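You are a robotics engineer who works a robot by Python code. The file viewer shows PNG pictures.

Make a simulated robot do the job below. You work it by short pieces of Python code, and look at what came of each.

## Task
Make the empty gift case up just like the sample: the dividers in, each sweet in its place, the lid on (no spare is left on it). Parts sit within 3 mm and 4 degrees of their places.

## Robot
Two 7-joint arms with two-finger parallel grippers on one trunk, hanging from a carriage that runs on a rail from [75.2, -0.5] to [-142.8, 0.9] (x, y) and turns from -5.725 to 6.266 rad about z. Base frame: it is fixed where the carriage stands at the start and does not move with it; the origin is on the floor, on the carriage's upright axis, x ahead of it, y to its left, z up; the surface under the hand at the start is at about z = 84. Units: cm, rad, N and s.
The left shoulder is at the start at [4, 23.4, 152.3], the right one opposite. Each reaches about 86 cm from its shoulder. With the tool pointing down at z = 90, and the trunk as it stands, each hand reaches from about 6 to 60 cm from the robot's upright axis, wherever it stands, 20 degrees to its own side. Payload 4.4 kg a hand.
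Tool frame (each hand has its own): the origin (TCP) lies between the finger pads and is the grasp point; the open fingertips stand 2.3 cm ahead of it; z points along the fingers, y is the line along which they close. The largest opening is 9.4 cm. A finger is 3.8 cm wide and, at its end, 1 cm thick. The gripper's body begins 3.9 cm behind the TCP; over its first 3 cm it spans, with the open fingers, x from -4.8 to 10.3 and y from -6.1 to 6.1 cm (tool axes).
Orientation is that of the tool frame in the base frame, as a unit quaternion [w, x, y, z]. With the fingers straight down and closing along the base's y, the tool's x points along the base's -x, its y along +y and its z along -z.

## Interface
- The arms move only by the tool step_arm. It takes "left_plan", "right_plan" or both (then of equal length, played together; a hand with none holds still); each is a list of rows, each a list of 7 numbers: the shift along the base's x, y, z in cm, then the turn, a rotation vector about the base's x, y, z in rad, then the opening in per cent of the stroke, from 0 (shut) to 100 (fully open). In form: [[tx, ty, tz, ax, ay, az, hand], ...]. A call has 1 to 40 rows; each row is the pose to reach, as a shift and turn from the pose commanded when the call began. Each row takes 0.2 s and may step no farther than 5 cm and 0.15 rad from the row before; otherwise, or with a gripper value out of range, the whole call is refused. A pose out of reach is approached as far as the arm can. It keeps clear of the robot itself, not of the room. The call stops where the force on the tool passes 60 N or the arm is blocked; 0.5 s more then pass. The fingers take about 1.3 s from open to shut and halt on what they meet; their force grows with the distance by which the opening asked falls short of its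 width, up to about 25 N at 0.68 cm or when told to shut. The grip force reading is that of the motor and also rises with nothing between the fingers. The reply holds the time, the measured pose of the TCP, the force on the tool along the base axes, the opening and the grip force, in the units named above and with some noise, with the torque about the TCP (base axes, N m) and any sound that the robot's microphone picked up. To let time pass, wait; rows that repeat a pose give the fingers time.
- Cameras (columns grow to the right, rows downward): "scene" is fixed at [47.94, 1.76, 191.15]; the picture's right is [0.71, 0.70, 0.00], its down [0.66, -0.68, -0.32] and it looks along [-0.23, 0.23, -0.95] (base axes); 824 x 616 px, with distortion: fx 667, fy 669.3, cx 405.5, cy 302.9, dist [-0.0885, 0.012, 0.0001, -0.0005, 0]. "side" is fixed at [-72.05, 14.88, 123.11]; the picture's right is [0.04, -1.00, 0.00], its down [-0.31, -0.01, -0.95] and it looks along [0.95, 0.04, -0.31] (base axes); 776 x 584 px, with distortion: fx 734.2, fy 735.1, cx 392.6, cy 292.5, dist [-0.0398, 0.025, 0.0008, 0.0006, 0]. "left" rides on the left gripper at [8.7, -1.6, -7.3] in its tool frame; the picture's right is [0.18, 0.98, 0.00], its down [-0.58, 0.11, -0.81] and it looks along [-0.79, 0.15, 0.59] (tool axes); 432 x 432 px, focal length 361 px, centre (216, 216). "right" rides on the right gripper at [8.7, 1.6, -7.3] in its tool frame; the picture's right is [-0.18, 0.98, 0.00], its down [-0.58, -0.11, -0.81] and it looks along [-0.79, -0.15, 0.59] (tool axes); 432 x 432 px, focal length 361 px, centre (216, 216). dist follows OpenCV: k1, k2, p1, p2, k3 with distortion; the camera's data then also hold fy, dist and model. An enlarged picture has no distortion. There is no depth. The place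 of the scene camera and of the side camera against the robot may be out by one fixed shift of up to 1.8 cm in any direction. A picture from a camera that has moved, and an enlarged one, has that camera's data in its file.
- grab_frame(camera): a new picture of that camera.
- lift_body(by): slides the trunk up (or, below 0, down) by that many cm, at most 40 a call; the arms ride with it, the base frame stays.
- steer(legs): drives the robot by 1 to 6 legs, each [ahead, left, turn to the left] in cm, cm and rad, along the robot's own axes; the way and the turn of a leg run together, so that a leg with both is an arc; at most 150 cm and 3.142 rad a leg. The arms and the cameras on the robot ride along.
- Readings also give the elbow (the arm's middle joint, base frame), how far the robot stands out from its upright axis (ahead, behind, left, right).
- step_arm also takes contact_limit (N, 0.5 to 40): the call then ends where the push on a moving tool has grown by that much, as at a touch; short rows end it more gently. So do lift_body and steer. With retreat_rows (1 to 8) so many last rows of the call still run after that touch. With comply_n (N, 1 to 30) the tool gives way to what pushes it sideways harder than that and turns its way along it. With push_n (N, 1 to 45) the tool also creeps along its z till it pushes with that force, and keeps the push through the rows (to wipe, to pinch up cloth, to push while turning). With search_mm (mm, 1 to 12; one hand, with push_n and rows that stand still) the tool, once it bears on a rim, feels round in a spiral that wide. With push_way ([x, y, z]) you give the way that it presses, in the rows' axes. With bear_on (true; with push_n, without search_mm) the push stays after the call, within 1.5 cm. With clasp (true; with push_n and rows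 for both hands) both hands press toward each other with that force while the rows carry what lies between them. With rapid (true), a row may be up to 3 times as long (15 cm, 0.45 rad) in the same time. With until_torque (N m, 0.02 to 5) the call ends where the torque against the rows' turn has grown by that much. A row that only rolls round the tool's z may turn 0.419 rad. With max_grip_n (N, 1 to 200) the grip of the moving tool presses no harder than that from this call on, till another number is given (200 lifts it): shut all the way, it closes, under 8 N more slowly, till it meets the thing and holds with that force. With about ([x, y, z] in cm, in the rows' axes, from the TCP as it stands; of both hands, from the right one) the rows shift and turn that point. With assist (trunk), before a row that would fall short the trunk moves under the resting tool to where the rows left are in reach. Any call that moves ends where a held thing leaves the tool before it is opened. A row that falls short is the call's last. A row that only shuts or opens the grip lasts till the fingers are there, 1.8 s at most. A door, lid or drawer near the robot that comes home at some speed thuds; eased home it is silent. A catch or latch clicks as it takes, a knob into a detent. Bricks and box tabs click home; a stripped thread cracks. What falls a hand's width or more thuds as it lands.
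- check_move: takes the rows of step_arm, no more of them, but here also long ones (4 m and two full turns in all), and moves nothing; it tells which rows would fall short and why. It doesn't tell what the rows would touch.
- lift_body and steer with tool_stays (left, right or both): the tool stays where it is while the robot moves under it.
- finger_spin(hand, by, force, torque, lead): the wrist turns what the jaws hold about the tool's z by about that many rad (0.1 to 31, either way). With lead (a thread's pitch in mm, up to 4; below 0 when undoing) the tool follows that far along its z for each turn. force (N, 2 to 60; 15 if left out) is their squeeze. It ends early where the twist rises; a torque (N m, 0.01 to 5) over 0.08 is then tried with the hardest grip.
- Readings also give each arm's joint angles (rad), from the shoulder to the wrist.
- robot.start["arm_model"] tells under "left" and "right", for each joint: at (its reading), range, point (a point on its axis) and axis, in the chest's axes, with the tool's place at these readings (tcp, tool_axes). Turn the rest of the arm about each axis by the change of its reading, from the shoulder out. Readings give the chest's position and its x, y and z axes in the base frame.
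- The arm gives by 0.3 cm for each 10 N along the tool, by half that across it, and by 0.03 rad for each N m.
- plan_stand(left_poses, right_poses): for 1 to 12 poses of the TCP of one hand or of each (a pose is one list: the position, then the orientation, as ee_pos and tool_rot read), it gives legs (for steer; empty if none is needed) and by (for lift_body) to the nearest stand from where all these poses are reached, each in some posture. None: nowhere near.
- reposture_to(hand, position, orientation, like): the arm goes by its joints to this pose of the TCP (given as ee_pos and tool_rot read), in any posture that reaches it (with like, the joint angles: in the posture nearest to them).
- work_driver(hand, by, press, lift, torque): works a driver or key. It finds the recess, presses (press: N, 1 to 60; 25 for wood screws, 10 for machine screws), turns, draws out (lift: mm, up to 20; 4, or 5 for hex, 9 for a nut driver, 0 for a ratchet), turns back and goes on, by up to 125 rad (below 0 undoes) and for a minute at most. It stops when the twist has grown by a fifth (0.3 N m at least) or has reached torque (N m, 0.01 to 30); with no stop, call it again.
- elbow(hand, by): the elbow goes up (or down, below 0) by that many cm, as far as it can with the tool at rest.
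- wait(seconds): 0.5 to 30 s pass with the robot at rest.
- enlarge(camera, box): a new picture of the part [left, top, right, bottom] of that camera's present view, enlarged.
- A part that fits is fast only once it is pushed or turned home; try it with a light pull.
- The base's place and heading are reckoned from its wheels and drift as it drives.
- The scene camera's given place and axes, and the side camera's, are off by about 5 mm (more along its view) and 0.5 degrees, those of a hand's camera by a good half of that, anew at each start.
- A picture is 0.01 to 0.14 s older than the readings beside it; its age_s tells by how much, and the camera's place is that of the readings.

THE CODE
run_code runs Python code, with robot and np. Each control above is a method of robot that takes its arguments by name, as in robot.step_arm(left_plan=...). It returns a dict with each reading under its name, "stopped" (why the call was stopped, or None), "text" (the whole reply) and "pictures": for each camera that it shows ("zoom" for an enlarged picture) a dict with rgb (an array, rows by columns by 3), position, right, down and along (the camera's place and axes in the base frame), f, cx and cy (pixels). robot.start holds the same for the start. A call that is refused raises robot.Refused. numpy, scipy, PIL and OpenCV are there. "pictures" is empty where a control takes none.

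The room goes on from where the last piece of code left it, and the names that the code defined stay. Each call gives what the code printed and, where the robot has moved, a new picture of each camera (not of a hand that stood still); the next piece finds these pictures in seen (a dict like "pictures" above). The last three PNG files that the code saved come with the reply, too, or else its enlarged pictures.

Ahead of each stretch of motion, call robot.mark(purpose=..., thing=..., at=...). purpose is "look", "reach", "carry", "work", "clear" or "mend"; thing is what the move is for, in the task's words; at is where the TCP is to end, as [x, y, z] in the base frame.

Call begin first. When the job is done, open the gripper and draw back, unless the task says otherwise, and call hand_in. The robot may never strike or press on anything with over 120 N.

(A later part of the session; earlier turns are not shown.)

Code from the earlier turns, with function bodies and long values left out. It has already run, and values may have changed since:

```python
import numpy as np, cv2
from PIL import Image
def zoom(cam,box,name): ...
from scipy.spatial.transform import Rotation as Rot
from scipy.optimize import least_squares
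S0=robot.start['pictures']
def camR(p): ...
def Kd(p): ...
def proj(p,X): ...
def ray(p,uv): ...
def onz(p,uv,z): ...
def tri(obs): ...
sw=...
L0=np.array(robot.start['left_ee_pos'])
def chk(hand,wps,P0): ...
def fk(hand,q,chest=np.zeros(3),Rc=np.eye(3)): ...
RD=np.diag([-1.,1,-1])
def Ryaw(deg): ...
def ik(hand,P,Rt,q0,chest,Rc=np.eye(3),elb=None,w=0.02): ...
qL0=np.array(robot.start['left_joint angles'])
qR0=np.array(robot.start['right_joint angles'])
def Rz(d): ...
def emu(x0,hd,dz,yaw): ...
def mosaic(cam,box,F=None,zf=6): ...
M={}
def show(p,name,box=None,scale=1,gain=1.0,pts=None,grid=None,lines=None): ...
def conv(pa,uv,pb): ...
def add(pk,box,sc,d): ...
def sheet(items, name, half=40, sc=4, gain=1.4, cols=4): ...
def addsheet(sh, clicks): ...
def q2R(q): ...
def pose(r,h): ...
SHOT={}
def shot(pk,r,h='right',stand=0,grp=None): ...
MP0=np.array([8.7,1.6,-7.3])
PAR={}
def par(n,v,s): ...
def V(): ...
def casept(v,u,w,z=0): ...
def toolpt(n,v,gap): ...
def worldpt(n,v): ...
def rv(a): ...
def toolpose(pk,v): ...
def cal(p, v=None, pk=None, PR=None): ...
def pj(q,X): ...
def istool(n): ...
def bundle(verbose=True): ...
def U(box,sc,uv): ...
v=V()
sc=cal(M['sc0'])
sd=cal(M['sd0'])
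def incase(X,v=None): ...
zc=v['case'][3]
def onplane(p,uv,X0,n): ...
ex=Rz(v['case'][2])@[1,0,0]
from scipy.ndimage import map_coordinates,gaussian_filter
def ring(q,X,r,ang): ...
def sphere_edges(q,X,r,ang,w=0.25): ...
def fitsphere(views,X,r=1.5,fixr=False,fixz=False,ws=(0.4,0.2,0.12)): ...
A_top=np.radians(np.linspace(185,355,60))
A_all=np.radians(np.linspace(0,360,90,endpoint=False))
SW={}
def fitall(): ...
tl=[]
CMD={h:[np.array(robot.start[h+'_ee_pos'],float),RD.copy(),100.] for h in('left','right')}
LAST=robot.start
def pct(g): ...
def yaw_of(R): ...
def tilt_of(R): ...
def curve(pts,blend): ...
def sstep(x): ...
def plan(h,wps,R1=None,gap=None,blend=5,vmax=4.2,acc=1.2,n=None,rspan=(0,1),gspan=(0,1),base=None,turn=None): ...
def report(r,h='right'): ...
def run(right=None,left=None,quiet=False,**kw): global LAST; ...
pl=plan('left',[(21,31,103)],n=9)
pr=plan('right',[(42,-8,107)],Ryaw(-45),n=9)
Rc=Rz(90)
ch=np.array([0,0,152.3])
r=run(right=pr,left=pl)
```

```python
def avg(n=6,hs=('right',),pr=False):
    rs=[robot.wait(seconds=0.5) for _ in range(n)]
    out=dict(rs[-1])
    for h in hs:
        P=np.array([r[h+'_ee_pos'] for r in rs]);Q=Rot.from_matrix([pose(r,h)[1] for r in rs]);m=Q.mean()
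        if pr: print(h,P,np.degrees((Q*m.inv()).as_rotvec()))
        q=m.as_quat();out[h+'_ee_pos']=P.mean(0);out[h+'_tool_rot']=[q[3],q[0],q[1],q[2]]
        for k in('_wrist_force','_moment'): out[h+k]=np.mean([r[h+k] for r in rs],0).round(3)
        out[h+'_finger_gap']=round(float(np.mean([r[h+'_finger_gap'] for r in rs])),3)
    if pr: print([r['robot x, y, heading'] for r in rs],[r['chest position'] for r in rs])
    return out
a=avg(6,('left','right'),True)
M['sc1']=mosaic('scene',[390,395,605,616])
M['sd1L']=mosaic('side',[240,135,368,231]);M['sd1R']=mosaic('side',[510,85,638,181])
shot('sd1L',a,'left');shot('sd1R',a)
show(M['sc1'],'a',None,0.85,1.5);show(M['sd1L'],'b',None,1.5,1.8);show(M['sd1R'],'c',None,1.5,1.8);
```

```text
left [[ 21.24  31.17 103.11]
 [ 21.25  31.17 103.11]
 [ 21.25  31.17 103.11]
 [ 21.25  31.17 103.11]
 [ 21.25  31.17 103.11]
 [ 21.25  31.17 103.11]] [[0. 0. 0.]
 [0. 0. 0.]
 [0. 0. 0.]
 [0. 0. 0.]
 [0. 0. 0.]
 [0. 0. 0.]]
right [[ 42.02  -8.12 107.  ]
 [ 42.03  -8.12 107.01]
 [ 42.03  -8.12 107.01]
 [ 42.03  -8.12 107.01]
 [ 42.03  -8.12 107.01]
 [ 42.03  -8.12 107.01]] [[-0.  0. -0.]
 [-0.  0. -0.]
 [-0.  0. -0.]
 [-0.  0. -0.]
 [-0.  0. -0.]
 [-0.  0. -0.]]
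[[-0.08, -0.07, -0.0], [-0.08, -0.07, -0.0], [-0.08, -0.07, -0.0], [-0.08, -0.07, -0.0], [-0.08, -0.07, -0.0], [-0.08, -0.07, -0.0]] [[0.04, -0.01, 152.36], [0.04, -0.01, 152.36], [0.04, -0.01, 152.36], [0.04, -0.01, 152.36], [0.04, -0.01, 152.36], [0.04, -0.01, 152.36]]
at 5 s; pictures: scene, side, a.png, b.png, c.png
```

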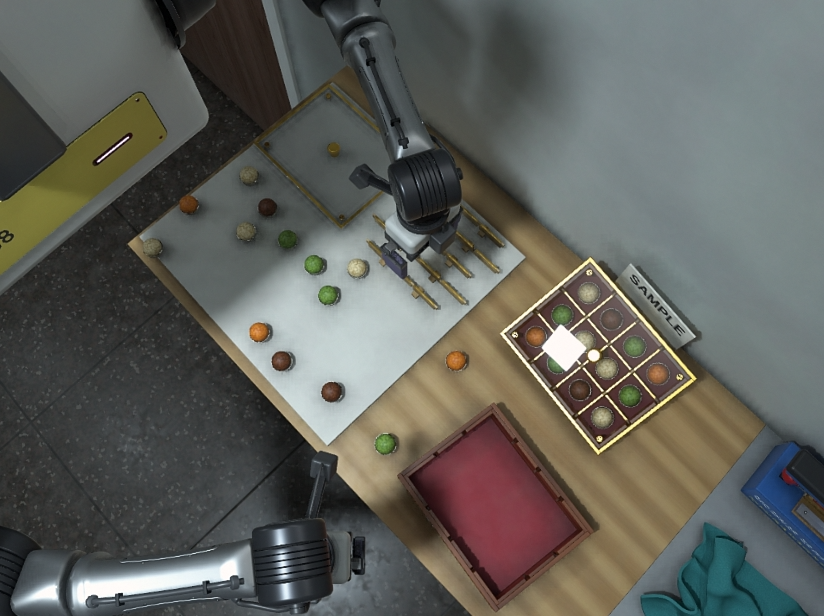

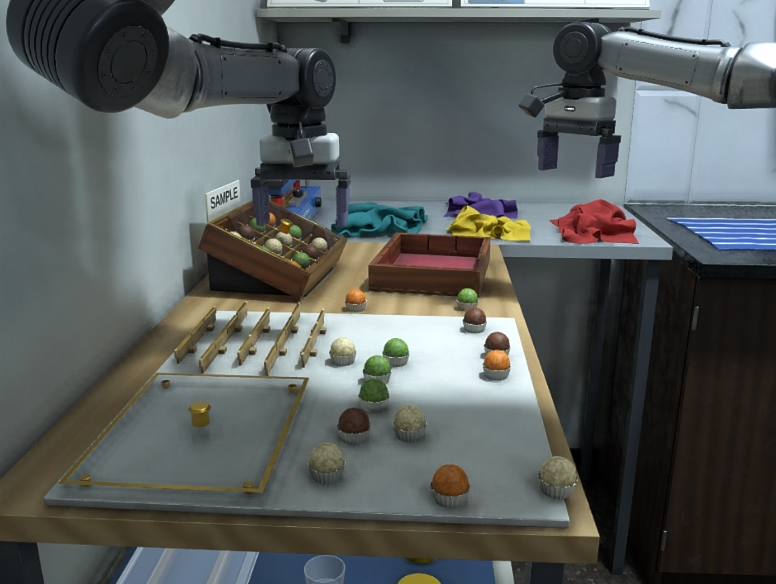

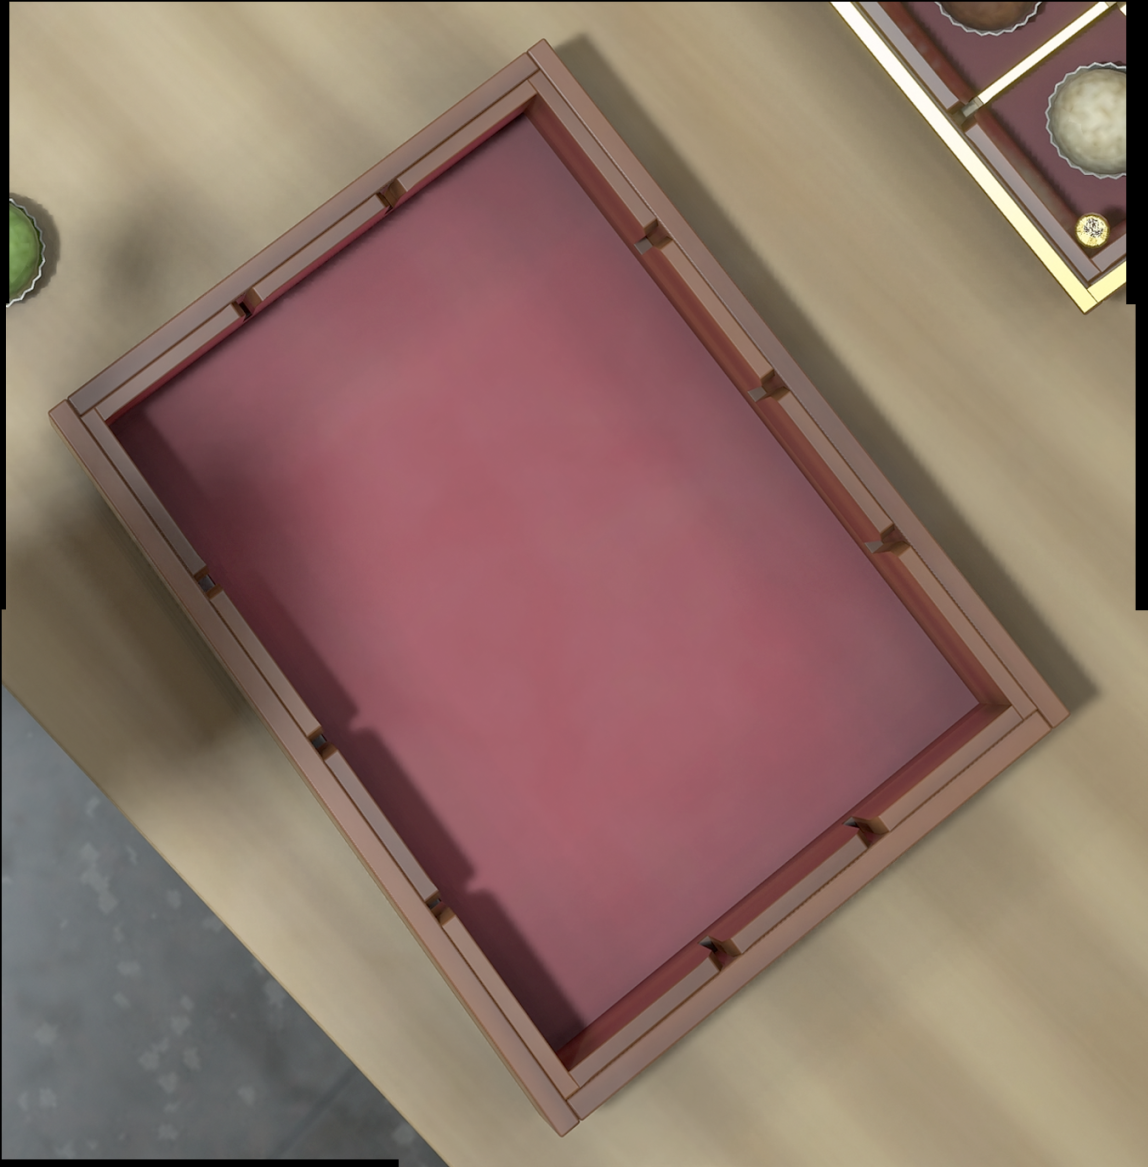

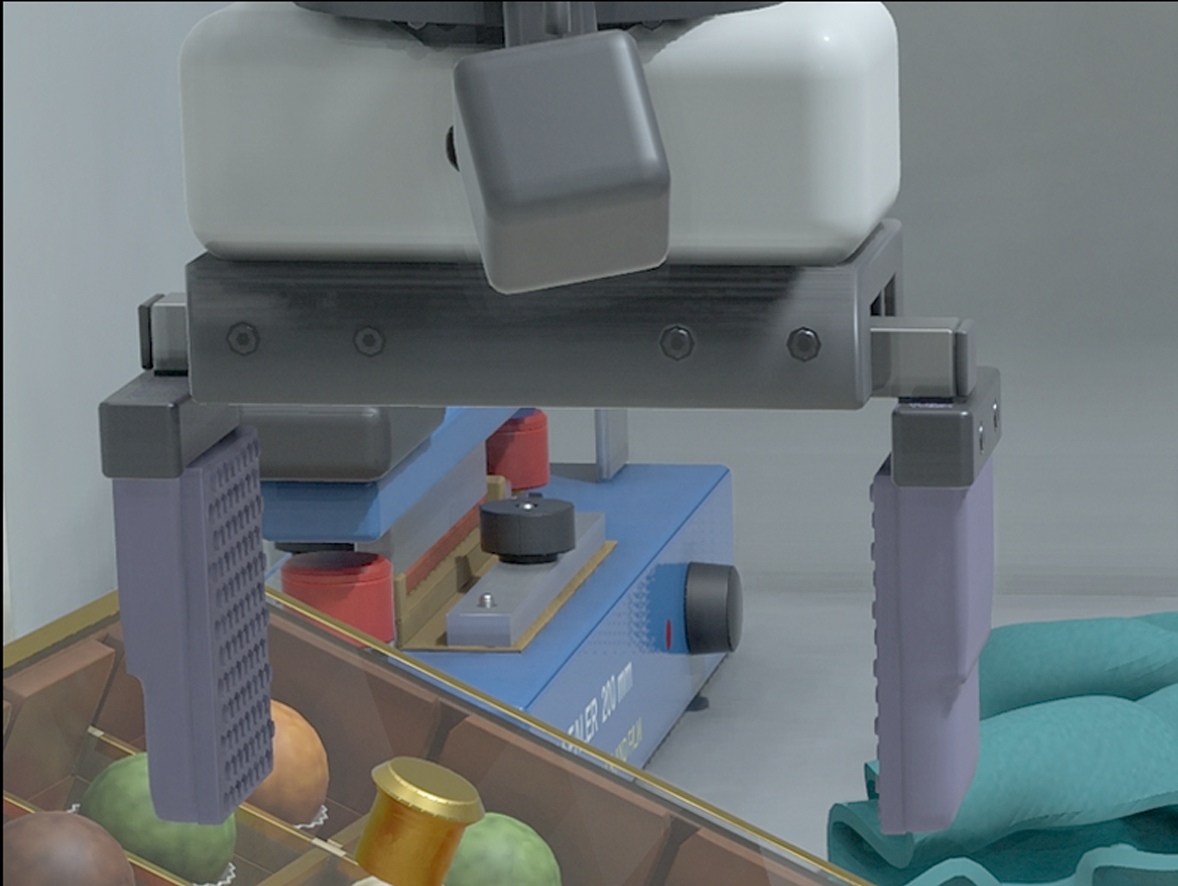

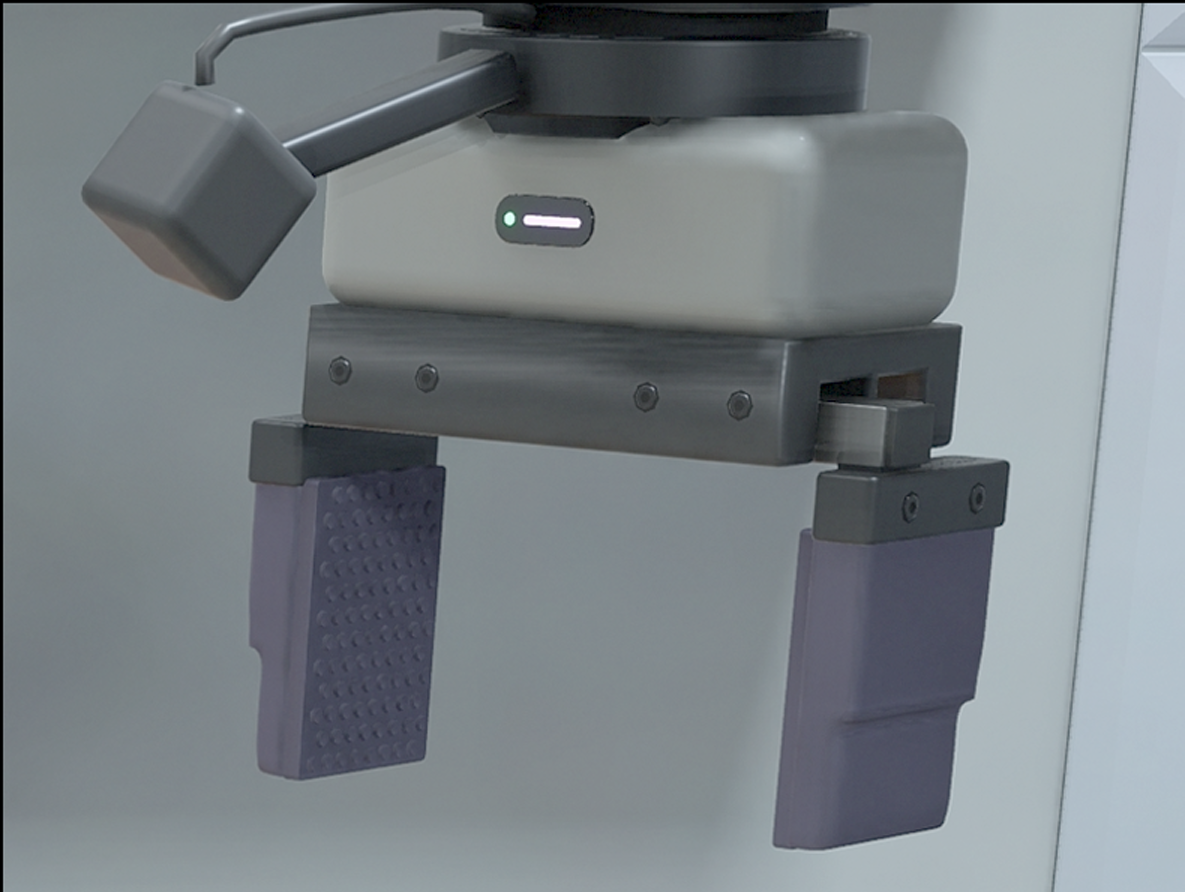

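```python
add('sd1L',[0,0],1.5,{'sA':(242,338),'sB':(369,340),'sC':(677,342),'sD':(804,344),'tPn':(222,823),'tMn':(880,833)})
add('sd1R',[0,0],1.5,{'sA':(340,370),'sB':(427,378),'sC':(646,396),'sD':(740,404),'hMn':(911,507),'hMf':(978,498),'tPn':(301,779),'tPf':(425,759),'tMn':(774,846)})
add('sc1',[0,0],0.85,{'Cnp':(544,38),'Cfp':(1070,714),'Cfm':(563,1137),'Cnm':(48,414),'Inp':(537,94),'Ifp':(1011,706),'Ifm':(568,1071),'Inm':(105,421)})
bundle()
def sim(h,q,P0,P1,y0,y1,Rc=np.eye(3)):
    for t in np.linspace(0,1,12)[1:]:
        q,e,pts=ik(h,np.array(P0)*(1-t)+np.array(P1)*t,Ryaw(y0*(1-t)+y1*t),q,ch,Rc,w=0.05)
    return q,e,pts[3]
q1,e,el=sim('left',qL0,L0,(21,31,103),0,0);print(q1,el)
for P in[(4,35,100),(6,32,100),(8,36,100),(8,30,100)]:
    print(P,sim('left',np.array(LAST['left_joint angles']),(21,31,103),P,0,0))
```

```text
rms mm 0.15062586420357454 worst [('sd0R', 'tMf', array([-0. ,  0.7])), ('sd0R', 'tMn', array([-0.5, -0.4])), ('sc1', 'Cnm', array([ 0.1, -0.4])), ('sc0', 'Inm', array([-0.4,  0.1])), ('sd0', 'Inp', array([0.1, 0.4])), ('sc0', 'Cfp', array([ 0.2, -0.3]))]
shift [-0.5265  0.6168 -0.532 ] +- [0.4225 0.4347 0.4725]
scene_t [-0.0195  0.2823  0.4706] +- [0.4421 0.4409 0.4753]
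scene_r [-0.0122 -0.0047  0.0087] +- [0.0022 0.0017 0.0018]
scene_f [-0.0004] +- [0.0019]
side_t [-0.1095 -0.1262 -0.6447] +- [0.4409 0.4365 0.4734]
side_r [-0.0031  0.0018 -0.0009] +- [0.0006 0.0006 0.0018]
side_f [-0.] +- [0.0017]
h_t [0.1309 0.0675 0.0568] +- [0.0553 0.0261 0.0555]
h_r [0.002  0.0032 0.0031] +- [0.0021 0.0042 0.0034]
h_f [0.] +- [0.001]
screw [ 2.6825  2.1539  3.9218 -4.8124] +- [0.0465 0.0093 0.0111 0.0448]
tip [1.8471 0.079  2.2981] +- [0.0353 0.0197 0.0394]
hs [ 1.0054  1.4942 -3.2508] +- [0.0324 0.0374 0.049 ]
case [54.7831 13.33   -8.8143 88.6506] +- [0.178  0.038  0.1061 0.0722]
cdim [11.9724  9.2622 10.7858  8.0726  3.8227] +- [0.0245 0.0181 0.0219 0.0158 0.0292]
lid [-6.3834 37.7669 -1.188  86.0523] +- [0.1438 0.0915 0.1117 0.0783]
ldim [11.8893  9.1873] +- [0.0258 0.0186]
dz [86.9206] +- [0.0742]
dlen [ 8.5007 11.2045] +- [0.0177 0.0229]
D0 [18.9736 45.7231 -1.142 ] +- [0.1627 0.0658 0.1391]
D1 [18.8878 41.7287 -1.225 ] +- [0.1591 0.0614 0.1264]
D2 [18.7995 37.7535 -1.1544] +- [0.1555 0.0576 0.1393]
D3 [18.7104 33.7636 -1.1708] +- [0.1524 0.0545 0.1254]
D4 [18.6326 29.755  -1.2019] +- [0.1495 0.0518 0.1353]
odo1 [-0. -0.  0.] +- [1.   1.   0.02]
e_r0 [-0.0018 -0.0034 -0.0113 -0.0006 -0.     -0.0002] +- [0.0397 0.0309 0.0259 0.001  0.001  0.001 ]
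e_l0 [ 0.0043 -0.0011  0.0469 -0.0001  0.0001 -0.    ] +- [0.0396 0.0348 0.0289 0.001  0.001  0.001 ]
e_sd1L [-0.0004 -0.0072 -0.0144  0.0001 -0.      0.    ] +- [0.0393 0.035  0.0279 0.001  0.001  0.001 ]
e_sd1R [-0.0009  0.011  -0.0148 -0.0001  0.0001  0.    ] +- [0.0395 0.0345 0.0268 0.001  0.001  0.001 ]
[-0.516  0.582 -0.156  2.187  0.407 -1.532  0.437] [ -8.893  43.607 123.331]
(4, 35, 100) (array([-1.058,  0.614, -0.024,  2.189,  0.303, -1.067,  0.411]), np.float64(6.993808001566356e-06), array([-21.182,  44.951, 134.543]))
(6, 32, 100) (array([-0.968,  0.585, -0.105,  2.214,  0.248, -1.161,  0.453]), np.float64(5.686909038325425e-06), array([-20.108,  43.845, 131.938]))
(8, 36, 100) (array([-0.954,  0.64 , -0.014,  2.171,  0.376, -1.143,  0.391]), np.float64(5.996305734158213e-06), array([-18.711,  45.763, 132.35 ]))
(8, 30, 100) (array([-0.886,  0.563, -0.162,  2.223,  0.222, -1.238,  0.475]), np.float64(4.643399332843988e-06), array([-18.798,  42.993, 129.715]))
at 5 s; pictures: none, as the robot has not moved
```

```python
CMD['left'][0]=np.array(a['left_ee_pos'])
pl=plan('left',[(3.5,34.5,99.5)],n=9);pr=plan('right',[(33.75,-18.7,100)],Ryaw(-91.2),n=9)
t=robot.check_move(left_plan=pl,right_plan=pr)['text'];print(t)
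assert 'every' in t
robot.mark(purpose='reach',thing='long divider',at=[18.7,33.75,100])
r=run(right=pr,left=pl);print(r['stands out'])
assert not r['stopped']
r=robot.steer(legs=[[0,0,float(np.pi/2)]]);LAST=r;print(r['text'])
```

```text
every row is in reach
right t 7.5 P [ 33.79 -18.74  99.89] yaw -91.13 tilt [0.24 0.08] err [ 0.04 -0.04 -0.11] gap 9.39 grip 0.1 F [0.7, -0.6, -0.6] M [0.02, 0.0, 0.01] elb [8.34, -39.42, 118.38] q [ 0.06  0.48 -0.67  1.86  0.41 -1.58  2.31] stop None
  >> ["left joints allow a turn about the tool's z of: [4.538, -1.92]", "right joints allow a turn about the tool's z of: [1.396, -6.283]"]
left t 7.5 P [ 3.29 34.57 99.26] yaw -0.00 tilt [0. 0.] err [-0.21  0.07 -0.24] gap 9.39 grip 0.1 F [-0.1, -1.0, 0.3] M [-0.04, 0.01, 0.01] elb [-21.43, 44.6, 134.46] q [-1.06  0.6  -0.04  2.17  0.28 -1.04  0.42] stop None
  >> ["left joints allow a turn about the tool's z of: [4.538, -1.92]", "right joints allow a turn about the tool's z of: [1.396, -6.283]"]
[39.9, 29.5, 52.4, 47.2]
t: 11.6
left_ee_pos: [-34.52, 3.3, 99.36]
left_tool_rot: [0.0, 0.707, -0.707, 0.0]
left_wrist_force: [-0.1, -0.2, 0.8]
left_moment: [-0.02, 0.01, -0.01]
left_finger_gap: 9.39
left_gripper_force: 0.1
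left_joint angles: [-1.061, 0.604, -0.045, 2.175, 0.278, -1.047, 0.419]
left_elbow: [-44.5, -21.24, 134.54]
right_ee_pos: [18.69, 33.86, 99.96]
right_tool_rot: [0.001, 0.008, 1.0, 0.002]
right_wrist_force: [0.1, 0.2, -0.4]
right_moment: [-0.03, 0.0, 0.0]
right_finger_gap: 9.39
right_gripper_force: 0.1
right_joint angles: [0.058, 0.485, -0.668, 1.861, 0.41, -1.587, 2.309]
right_elbow: [39.33, 8.67, 118.28]
trunk travel left (down, up): [-66.0, 11.0]
robot x, y, heading: [-0.03, 0.11, 1.572]
stands out: [39.9, 29.5, 52.4, 47.2]
chest position: [0.04, -0.01, 152.34]
chest axes: [[-0.0018, 1.0, 0.0], [-1.0, -0.0018, 0.0], [0.0, 0.0, 1.0]]
at 12 s; pictures: scene, right, left, side
```

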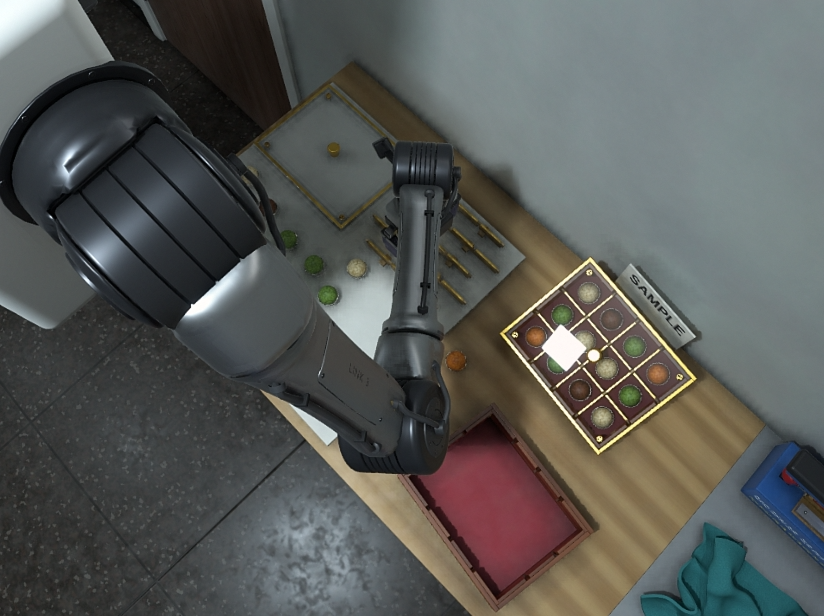

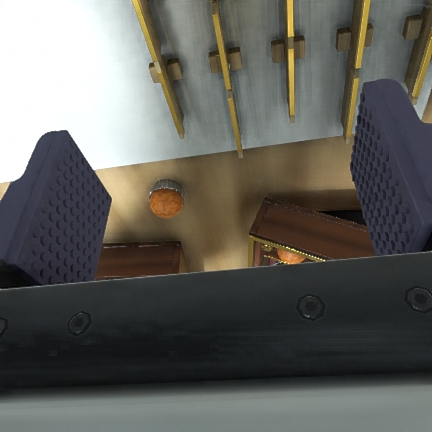

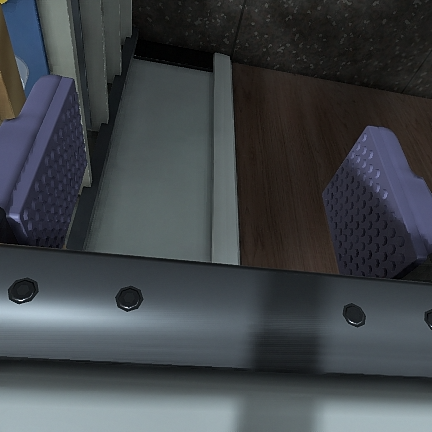

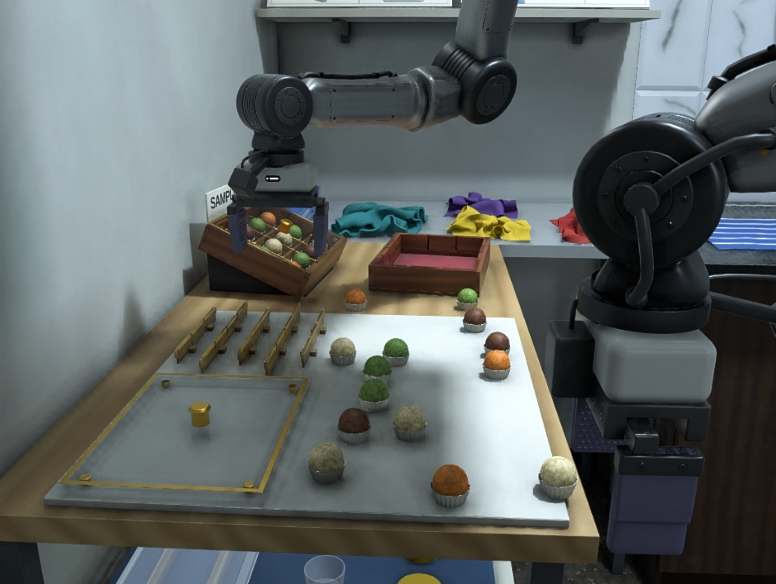

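```python
CMD['right'][0],CMD['right'][1]=pose(LAST,'right');CMD['left'][0],CMD['left'][1]=pose(LAST,'left')
def fkr(r,h='right'):
    P,R,_=fk(h,np.array(r[h+'_joint angles']),np.array(r['chest position']),np.array(r['chest axes']).T);return P,R
print(fkr(LAST)[0],yaw_of(fkr(LAST)[1]),tilt_of(fkr(LAST)[1]));report(LAST)
print(fkr(a)[0],a['right_ee_pos'],fkr(a,'left')[0],a['left_ee_pos'])
g=robot.grab_frame(camera='right');print(g['text']);print({k:v for k,v in g['pictures']['right'].items() if k!='rgb'})
M['rh2']=mosaic('right',[120,0,432,270],zf=3)
M['sd2']=mosaic('side',[215,162,343,258])
shot('rh2',LAST,stand=1,grp='r2');shot('sd2',LAST,stand=1,grp='r2')
def predict(pk,names):
    v=V();q=cal(M[pk],v,pk);tp=toolpose(pk,v) if pk in SHOT else None
    return {n:pj(q,tp[0]+tp[1]@toolpt(n,v,SHOT[pk]['gap']) if istool(n) else worldpt(n,v)) for n in names}
def look(items,name,half=30,sc=4,gain=1.6,cols=5):
    it=[];pks=[]
    for pk,names in items:
        for n,uv in predict(pk,names).items():
            h,w=M[pk]['rgb'].shape[:2]
            if 0<uv[0]<w and 0<uv[1]<h: it.append((M[pk],uv,pk+' '+n));pks.append((pk,n))
    sh=sheet(it,name,half,sc,gain,cols);sh['pks']=pks
    im=np.array(Image.open(name+'.png'))
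    for i,(p,uv,l) in enumerate(it):
        c=(uv-sh['org'][i]+0.5)*sc-0.5+[i%cols*sh['size'],i//cols*sh['size']]
        for d in([1,0],[-1,0],[0,1],[0,-1]):
            cv2.line(im,tuple(int(x*16) for x in c+np.array(d)*6),tuple(int(x*16) for x in c+np.array(d)*14),(0,255,255),1,cv2.LINE_AA,4)
        print(l,c.round(0),end='; ')
    Image.fromarray(im).save(name+'.png');return sh
show(M['rh2'],'a',None,1,1.4)
sh=look([('rh2',['D1f','D2f','D3f','D4f','Cnp','Inp']),('sd2',['sA','sB','sC','sD','tPn','tMn','tPf'])],'b')
```

```text
[ 18.624  33.885 100.097] -0.9959913715625092 [-0.015  0.271]
right t 11.6 P [18.69 33.86 99.96] yaw -0.92 tilt [0.12 0.23] err [0. 0. 0.] gap 9.39 grip 0.1 F [0.1, 0.2, -0.4] M [-0.03, 0.0, 0.0] elb [39.33, 8.67, 118.28] q [ 0.06  0.48 -0.67  1.86  0.41 -1.59  2.31] stop None
[ 41.987  -8.061 107.039] [ 42.028  -8.12  107.008] [ 21.254  31.248 103.081] [ 21.248  31.17  103.11 ]
taken
{'position': array([ 10.09,  35.5 , 107.36]), 'right': array([0.2  , 0.98 , 0.004]), 'down': array([ 0.577, -0.121,  0.808]), 'along': array([ 0.792, -0.159, -0.589]), 'f': 361.3, 'cx': 216.0, 'cy': 216.0, 'age_s': 0.05}
rh2 D1f [122. 120.]; rh2 D2f [363. 120.]; rh2 D3f [602. 123.]; rh2 D4f [840. 123.]; sd2 sA [1081.  120.]; sd2 sB [120. 362.]; sd2 sC [363. 362.]; sd2 sD [601. 360.]; sd2 tPn [843. 363.]; sd2 tMn [1081.  362.]; sd2 tPf [123. 601.];
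at 12 s; pictures: a.png, b.png
```

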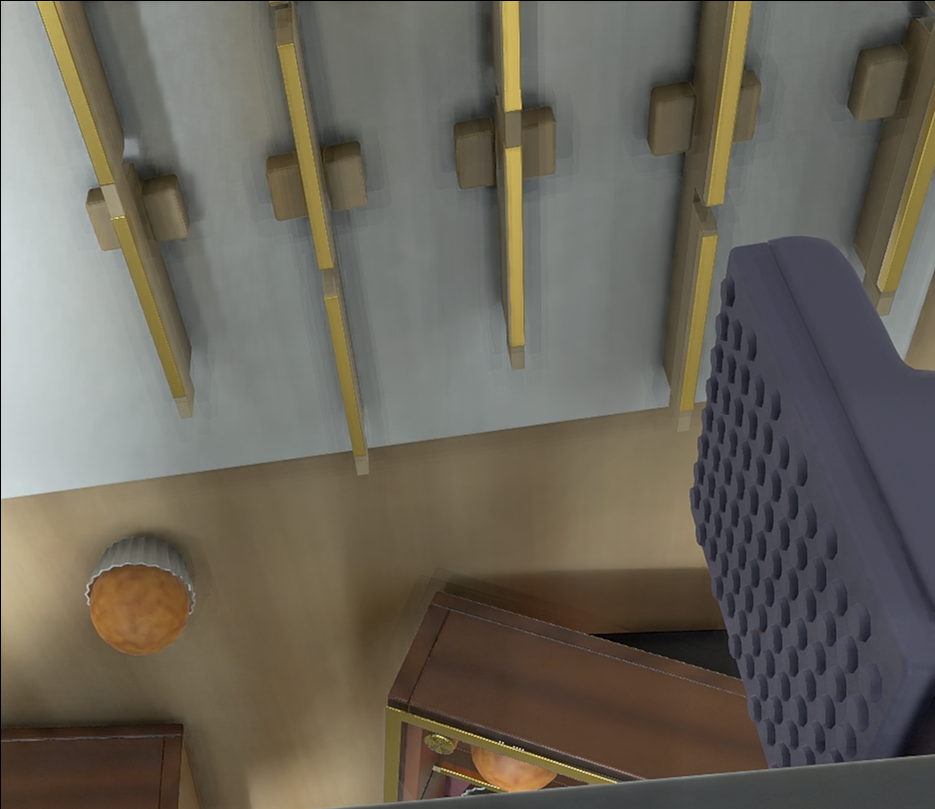

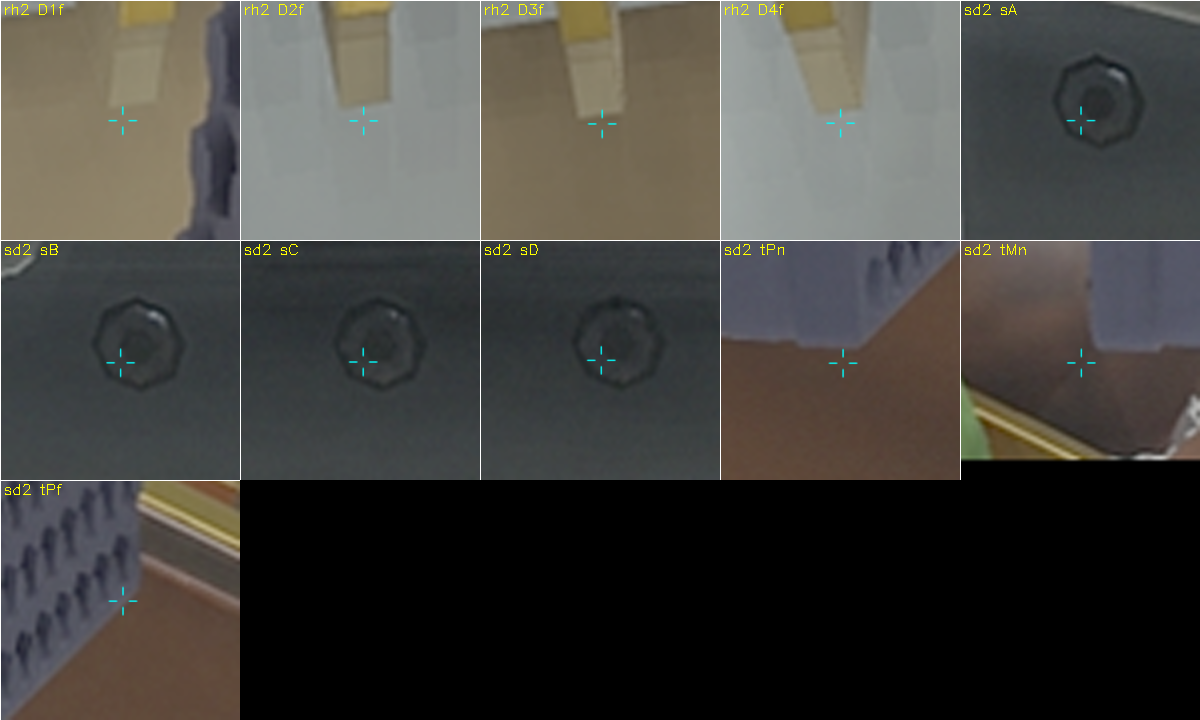

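```python
def click(sh,uvs):
    cl=[]
    for uv in uvs:
        c,r=int(uv[0]//sh['size']),int(uv[1]//sh['size']);pk,n=sh['pks'][r*sh['cols']+c];cl.append((pk,n,uv))
    addsheet(sh,cl)
click(sh,[(131,105),(365,105),(601,115),(840,111),(1099,102),(138,344),(381,344),(618,343),(860,347),(1096,349)])
add('rh2',[0,0],1,{'D0f':(883,313)})
Pf,Rf=fkr(robot.start);print('mount',Rf.T@(S0['right']['position']-Pf))
MRc=camR(S0['right'])@Rf;MPc=Rf.T@(S0['right']['position']-Pf)
def campose(p):
    R=camR(p).T@MRc;return p['position']-R@MPc,R
Pc,Rc_=campose(g['pictures']['right']);print('cam',Pc,yaw_of(Rc_),tilt_of(Rc_))
RD_={'rh0':(robot.start,'right'),'sd0R':(robot.start,'right'),'sd0L':(robot.start,'left'),'sd1L':(a,'left'),'sd1R':(a,'right'),'rh2':(LAST,'right'),'sd2':(LAST,'right')}
keys=['odo1','e_r0','e_l0','e_sd1L','e_sd1R','e_r2','case','D3','dz','h_t','h_r']
print('readings');bundle(keys)
for k,(r_,h) in RD_.items(): SHOT[k]['P'],SHOT[k]['R']=fkr(r_,h)
print('fk');bundle(keys)
```

```text
mount [ 8.651  1.701 -7.224]
cam [ 18.735  33.68  100.158] -0.9115579406106936 [0.176 0.147]
readings
rms mm 0.14532758941372342 worst [('sd0R', 'tMf', array([-0. ,  0.8])), ('sd0R', 'tMn', array([-0.5, -0.4])), ('sc1', 'Cnm', array([ 0.1, -0.4])), ('sc0', 'Inm', array([-0.4,  0.1])), ('sd0', 'Inp', array([0.1, 0.4])), ('sc0', 'Cfp', array([ 0.2, -0.3]))]
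h_t [0.0803 0.0713 0.0138] +- [0.0479 0.0252 0.0519]
h_r [0.0006 0.0095 0.004 ] +- [0.0015 0.0027 0.003 ]
case [54.5509 13.3282 -8.7891 88.7055] +- [0.1255 0.0372 0.1031 0.0618]
dz [86.9707] +- [0.0614]
D3 [18.5285 33.7106 -1.1706] +- [0.1186 0.0486 0.1205]
odo1 [ 0.0085 -0.0467 -0.0019] +- [0.1397 0.088  0.0032]
e_r0 [ 0.0026 -0.0124 -0.0159 -0.0007 -0.0001 -0.0002] +- [0.0395 0.0308 0.0255 0.001  0.001  0.001 ]
e_l0 [ 0.0016  0.0066  0.0307 -0.0001  0.     -0.    ] +- [0.0395 0.0347 0.0262 0.001  0.001  0.001 ]
e_sd1L [-0.0025 -0.01   -0.0343  0.     -0.0001  0.    ] +- [0.0393 0.0347 0.0263 0.001  0.001  0.001 ]
e_sd1R [-0.0001  0.0154 -0.0202 -0.0002  0.0001 -0.    ] +- [0.0395 0.0346 0.0265 0.001  0.001  0.001 ]
e_r2 [ 0.     -0.0001  0.044   0.0003  0.0005 -0.    ] +- [0.04   0.04   0.0277 0.0009 0.001  0.001 ]
fk
rms mm 0.14219229979795497 worst [('sd0R', 'tMf', array([0. , 0.7])), ('sd0R', 'tMn', array([-0.5, -0.5])), ('sd0', 'Inp', array([0.1, 0.4])), ('sc1', 'Cnm', array([ 0.1, -0.4])), ('sc0', 'Inm', array([-0.4,  0.1])), ('sd1L', 'tPn', array([-0.3,  0.3]))]
h_t [0.0814 0.0703 0.0093] +- [0.0477 0.0251 0.0518]
h_r [0.0005 0.0088 0.0036] +- [0.0015 0.0027 0.003 ]
case [54.6097 13.3731 -8.8083 88.7145] +- [0.1251 0.0376 0.1027 0.0616]
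dz [86.9955] +- [0.0612]
D3 [18.54   33.795  -1.1885] +- [0.118  0.0484 0.1202]
odo1 [ 0.0898  0.002  -0.0017] +- [0.1391 0.0875 0.0032]
e_r0 [-0.0043  0.0245  0.0125 -0.0005  0.0002 -0.0002] +- [0.0396 0.0316 0.0252 0.001  0.001  0.001 ]
e_l0 [ 0.0024 -0.0079  0.0148 -0.      0.      0.    ] +- [0.0395 0.0348 0.0253 0.001  0.001  0.001 ]
e_sd1L [ 0.0067 -0.0076  0.0303  0.      0.      0.    ] +- [0.0395 0.0346 0.0258 0.001  0.001  0.001 ]
e_sd1R [-0.0033 -0.0088 -0.0153 -0.0001  0.     -0.    ] +- [0.0396 0.0344 0.0261 0.001  0.001  0.001 ]
e_r2 [ 0.0001  0.     -0.0458  0.0002 -0.     -0.    ] +- [0.04   0.04   0.0273 0.0009 0.001  0.001 ]
at 12 s; pictures: none, as the robot has not moved
```

```python
MPc=MP0*0+np.array([8.66,1.66,-7.26])
def est(r,p=None):
    Ps=[pose(r,'right'),fkr(r)]
    if p is None: p=r['pictures'].get('right') if r.get('pictures') else None
    if p is None: p=robot.enlarge(camera='right',box=[0,0,432,432])['pictures']['zoom']
    Ps.append(campose(p))
    return np.mean([a for a,b in Ps],0),Rot.from_matrix([b for a,b in Ps]).mean().as_matrix(),Ps
def shot2(pks,r,grp,p=None):
    P,R,_=est(r,p)
    for pk in pks: SHOT[pk]=dict(P=P,R=R,gap=r['right_finger_gap'],stand=1,grp=grp)
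    return P,R
for k,(r_,h) in RD_.items(): SHOT[k]['P']=(fkr(r_,h)[0]+pose(r_,h)[0])/2
P,R=shot2(['rh2','sd2'],LAST,'r2',g['pictures']['right']);print(P,yaw_of(R),tilt_of(R))
for k in PAR:
    if k.startswith('e_'): PAR[k][2][:3]=0.05
bundle(keys)
CMD['right'][0],CMD['right'][1]=P,R
def w2c(W,yaw=None):
    o=V()['odo1'];Ro=rv([0,0,o[2]]);P=Ro.T@(np.array(W,float)-[o[0],o[1],0])
    return P if yaw is None else (P,Ro.T@Ryaw(yaw))
def c2w(P,R):
    o=V()['odo1'];Ro=rv([0,0,o[2]]);return Ro@P+[o[0],o[1],0],Ro@R
LOG=[]
def where(r=None):
    r=r or LAST;P,R,Ps=est(r)
    d=P-CMD['right'][0];dr=np.degrees(Rot.from_matrix(R@CMD['right'][1].T).as_rotvec());LOG.append((P,d,dr))
    W,Rw=c2w(P,R)
    print('world',W,'yaw %.2f'%yaw_of(Rw),'tilt',tilt_of(Rw).round(2),'| est-cmd',d.round(2),dr.round(2),'| spread',[(a-P).round(2) for a,b in Ps])
    return W,Rw
v=V();d=v['D3'];Pg,Rg=w2c([d[0],d[1],v['dz'][0]+1.1],d[2])
robot.mark(purpose='reach',thing='long divider',at=Pg.tolist())
rows=plan('right',[Pg+[0,0,5],Pg],Rg,gap=2.6,vmax=2.0,acc=0.5,gspan=(0,0.35),rspan=(0,0.6));print(len(rows),np.array(rows)[:,[2,6]].T)
r=run(rows);where();
```

```text
[ 18.686  33.822 100.06 ] -0.9415272414263687 [0.093 0.215]
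rms mm 0.14163552644716937 worst [('sd0R', 'tMf', array([0. , 0.7])), ('sd0R', 'tMn', array([-0.5, -0.4])), ('sc1', 'Cnm', array([ 0.1, -0.4])), ('sd0', 'Inp', array([0.1, 0.4])), ('sc0', 'Inm', array([-0.4,  0.1])), ('sd1L', 'tPn', array([-0.3,  0.3]))]
h_t [0.0732 0.0694 0.0088] +- [0.0487 0.0253 0.0523]
h_r [0.0002 0.0099 0.0038] +- [0.0015 0.0027 0.003 ]
case [54.5491 13.3551 -8.7839 88.7227] +- [0.1289 0.0417 0.1128 0.0636]
dz [86.9997] +- [0.0631]
D3 [18.51   33.7409 -1.1663] +- [0.1246 0.0546 0.1293]
odo1 [-0.0025  0.0118 -0.0017] +- [0.1462 0.0975 0.0032]
e_r0 [-0.0028  0.0076  0.0016 -0.0006  0.     -0.0002] +- [0.0491 0.0363 0.0293 0.001  0.001  0.001 ]
e_l0 [ 0.0032 -0.0031  0.03   -0.      0.     -0.    ] +- [0.0492 0.0419 0.029  0.001  0.001  0.001 ]
e_sd1L [ 0.0036 -0.0125  0.0019 -0.     -0.      0.    ] +- [0.0488 0.0415 0.029  0.001  0.001  0.001 ]
e_sd1R [-0.0013  0.0068 -0.0157 -0.0001  0.     -0.    ] +- [0.0492 0.0414 0.0301 0.001  0.001  0.001 ]
e_r2 [-0.      0.     -0.0163  0.0004  0.0002 -0.    ] +- [0.0499 0.0499 0.0296 0.0009 0.001  0.001 ]
9 [[ -0.498  -1.495  -2.989  -4.982  -6.976  -8.969 -10.465 -11.462 -11.96 ]
 [ 91.388  74.164  48.328  27.66   27.66   27.66   27.66   27.66   27.66 ]]
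right t 13.7 P [18.32 33.92 88.05] yaw -1.03 tilt [0.12 0.11] err [-0.14  0.16 -0.05] gap 2.6 grip 0.0 F [-0.3, -0.3, 0.2] M [0.03, -0.01, -0.02] elb [35.21, 8.82, 116.9] q [ 0.07  0.37 -0.72  1.44  0.34 -1.26  2.22] stop None
  >> ["right joints allow a turn about the tool's z of: [1.396, -6.283]"]
world [18.439 33.83  88.016] yaw -1.10 tilt [0.14 0.08] | est-cmd [-0.07  0.09 -0.08] [ 0.08 -0.13  0.07] | spread [array([-0.06,  0.07,  0.03]), array([ 0.08, -0.01, -0.05]), array([-0.02, -0.06,  0.02])]
at 14 s; pictures: scene, right, side, 196_zoom.png
```

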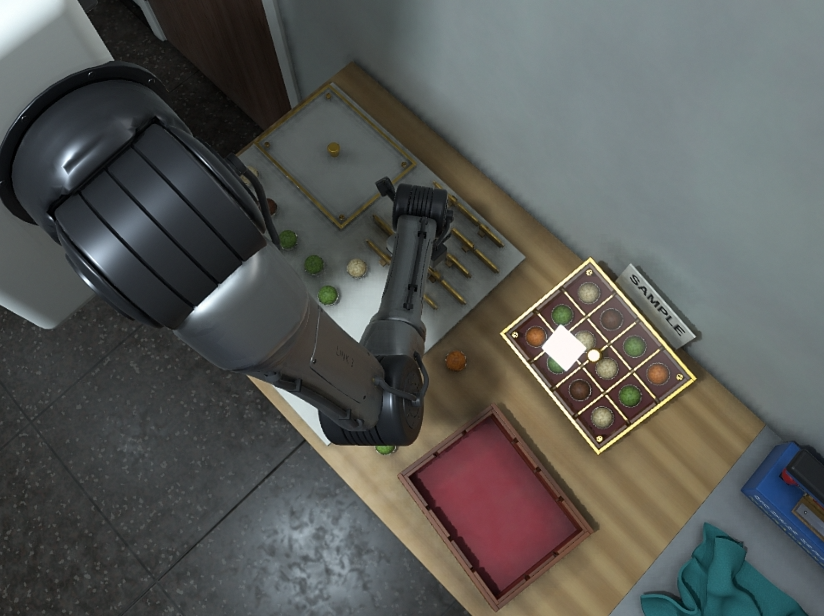

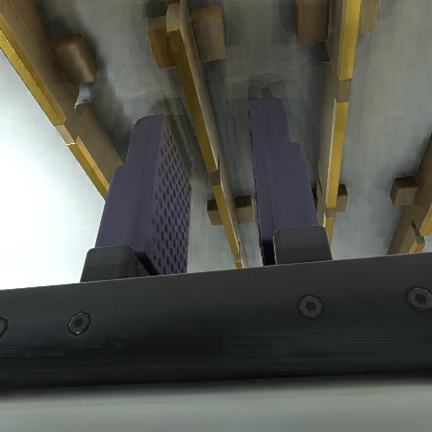

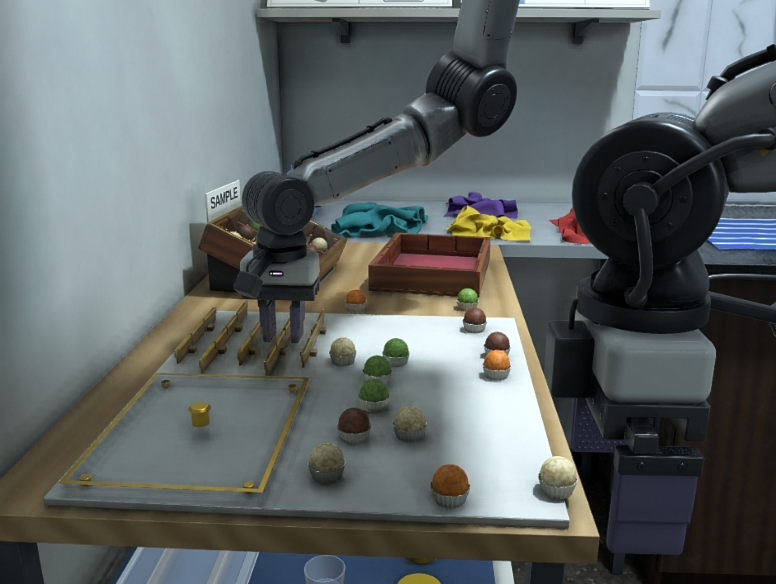

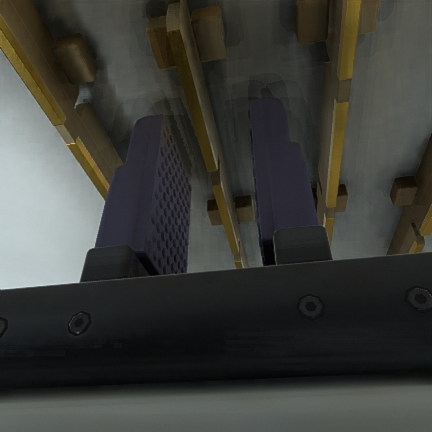

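```python
M['rh3']=mosaic('right',[30,0,400,270],zf=3)
M['sd3']=mosaic('side',[220,275,348,371])
shot2(['rh3','sd3'],LAST,'r3')
par('gold',[0.42,0.04],[0.1,0.04])
_wp=worldpt
def worldpt(n,v):
    if n[0]=='G':  # G<i><slot idx><-/+>
        i=int(n[1]);k=int(n[2]);s=1 if n[3]=='+' else -1;d=v['D%d'%i]
        pitch=v['cdim'][2]/2
        u=([-0.5,0.5] if i%2==0 else [-1,0,1])[k]*pitch+s*v['gold'][0]
        return np.array([d[0],d[1],v['dz'][0]+v['gold'][1]])+Rz(d[2])@[u,0,0]
    return _wp(n,v)
show(M['rh3'],'a',None,1,1.6)
sh=look([('rh3',['G30+','G31-','G31+','G32-','G20-','G20+','G21-','G21+','G40-','G40+']),('sd3',['sA','sB','sC','sD','tPn','tMn']),('rh2',['G31+','G32-','G32+','G21-','G21+','G41-','G41+','G12-','G12+'])],'b',half=40,sc=3)
```

```text
rh3 G30+ [122. 122.]; rh3 G31- [360. 120.]; rh3 G31+ [600. 122.]; rh3 G32- [842. 121.]; rh3 G20- [1080.  122.]; rh3 G20+ [120. 361.]; rh3 G21- [362. 360.]; rh3 G21+ [601. 361.]; rh3 G40- [840. 360.]; rh3 G40+ [1081.  361.]; sd3 sA [121. 602.]; sd3 sB [360. 601.]; sd3 sC [602. 601.]; sd3 sD [840. 600.]; sd3 tPn [1080.  600.]; sd3 tMn [120. 841.]; rh2 G31+ [362. 841.]; rh2 G32- [602. 841.]; rh2 G32+ [842. 842.]; rh2 G21- [1080.  840.]; rh2 G21+ [ 120. 1081.]; rh2 G41- [ 361. 1081.]; rh2 G41+ [ 601. 1081.]; rh2 G12- [ 840. 1081.]; rh2 G12+ [1080. 1080.];
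at 14 s; pictures: a.png, b.png
```

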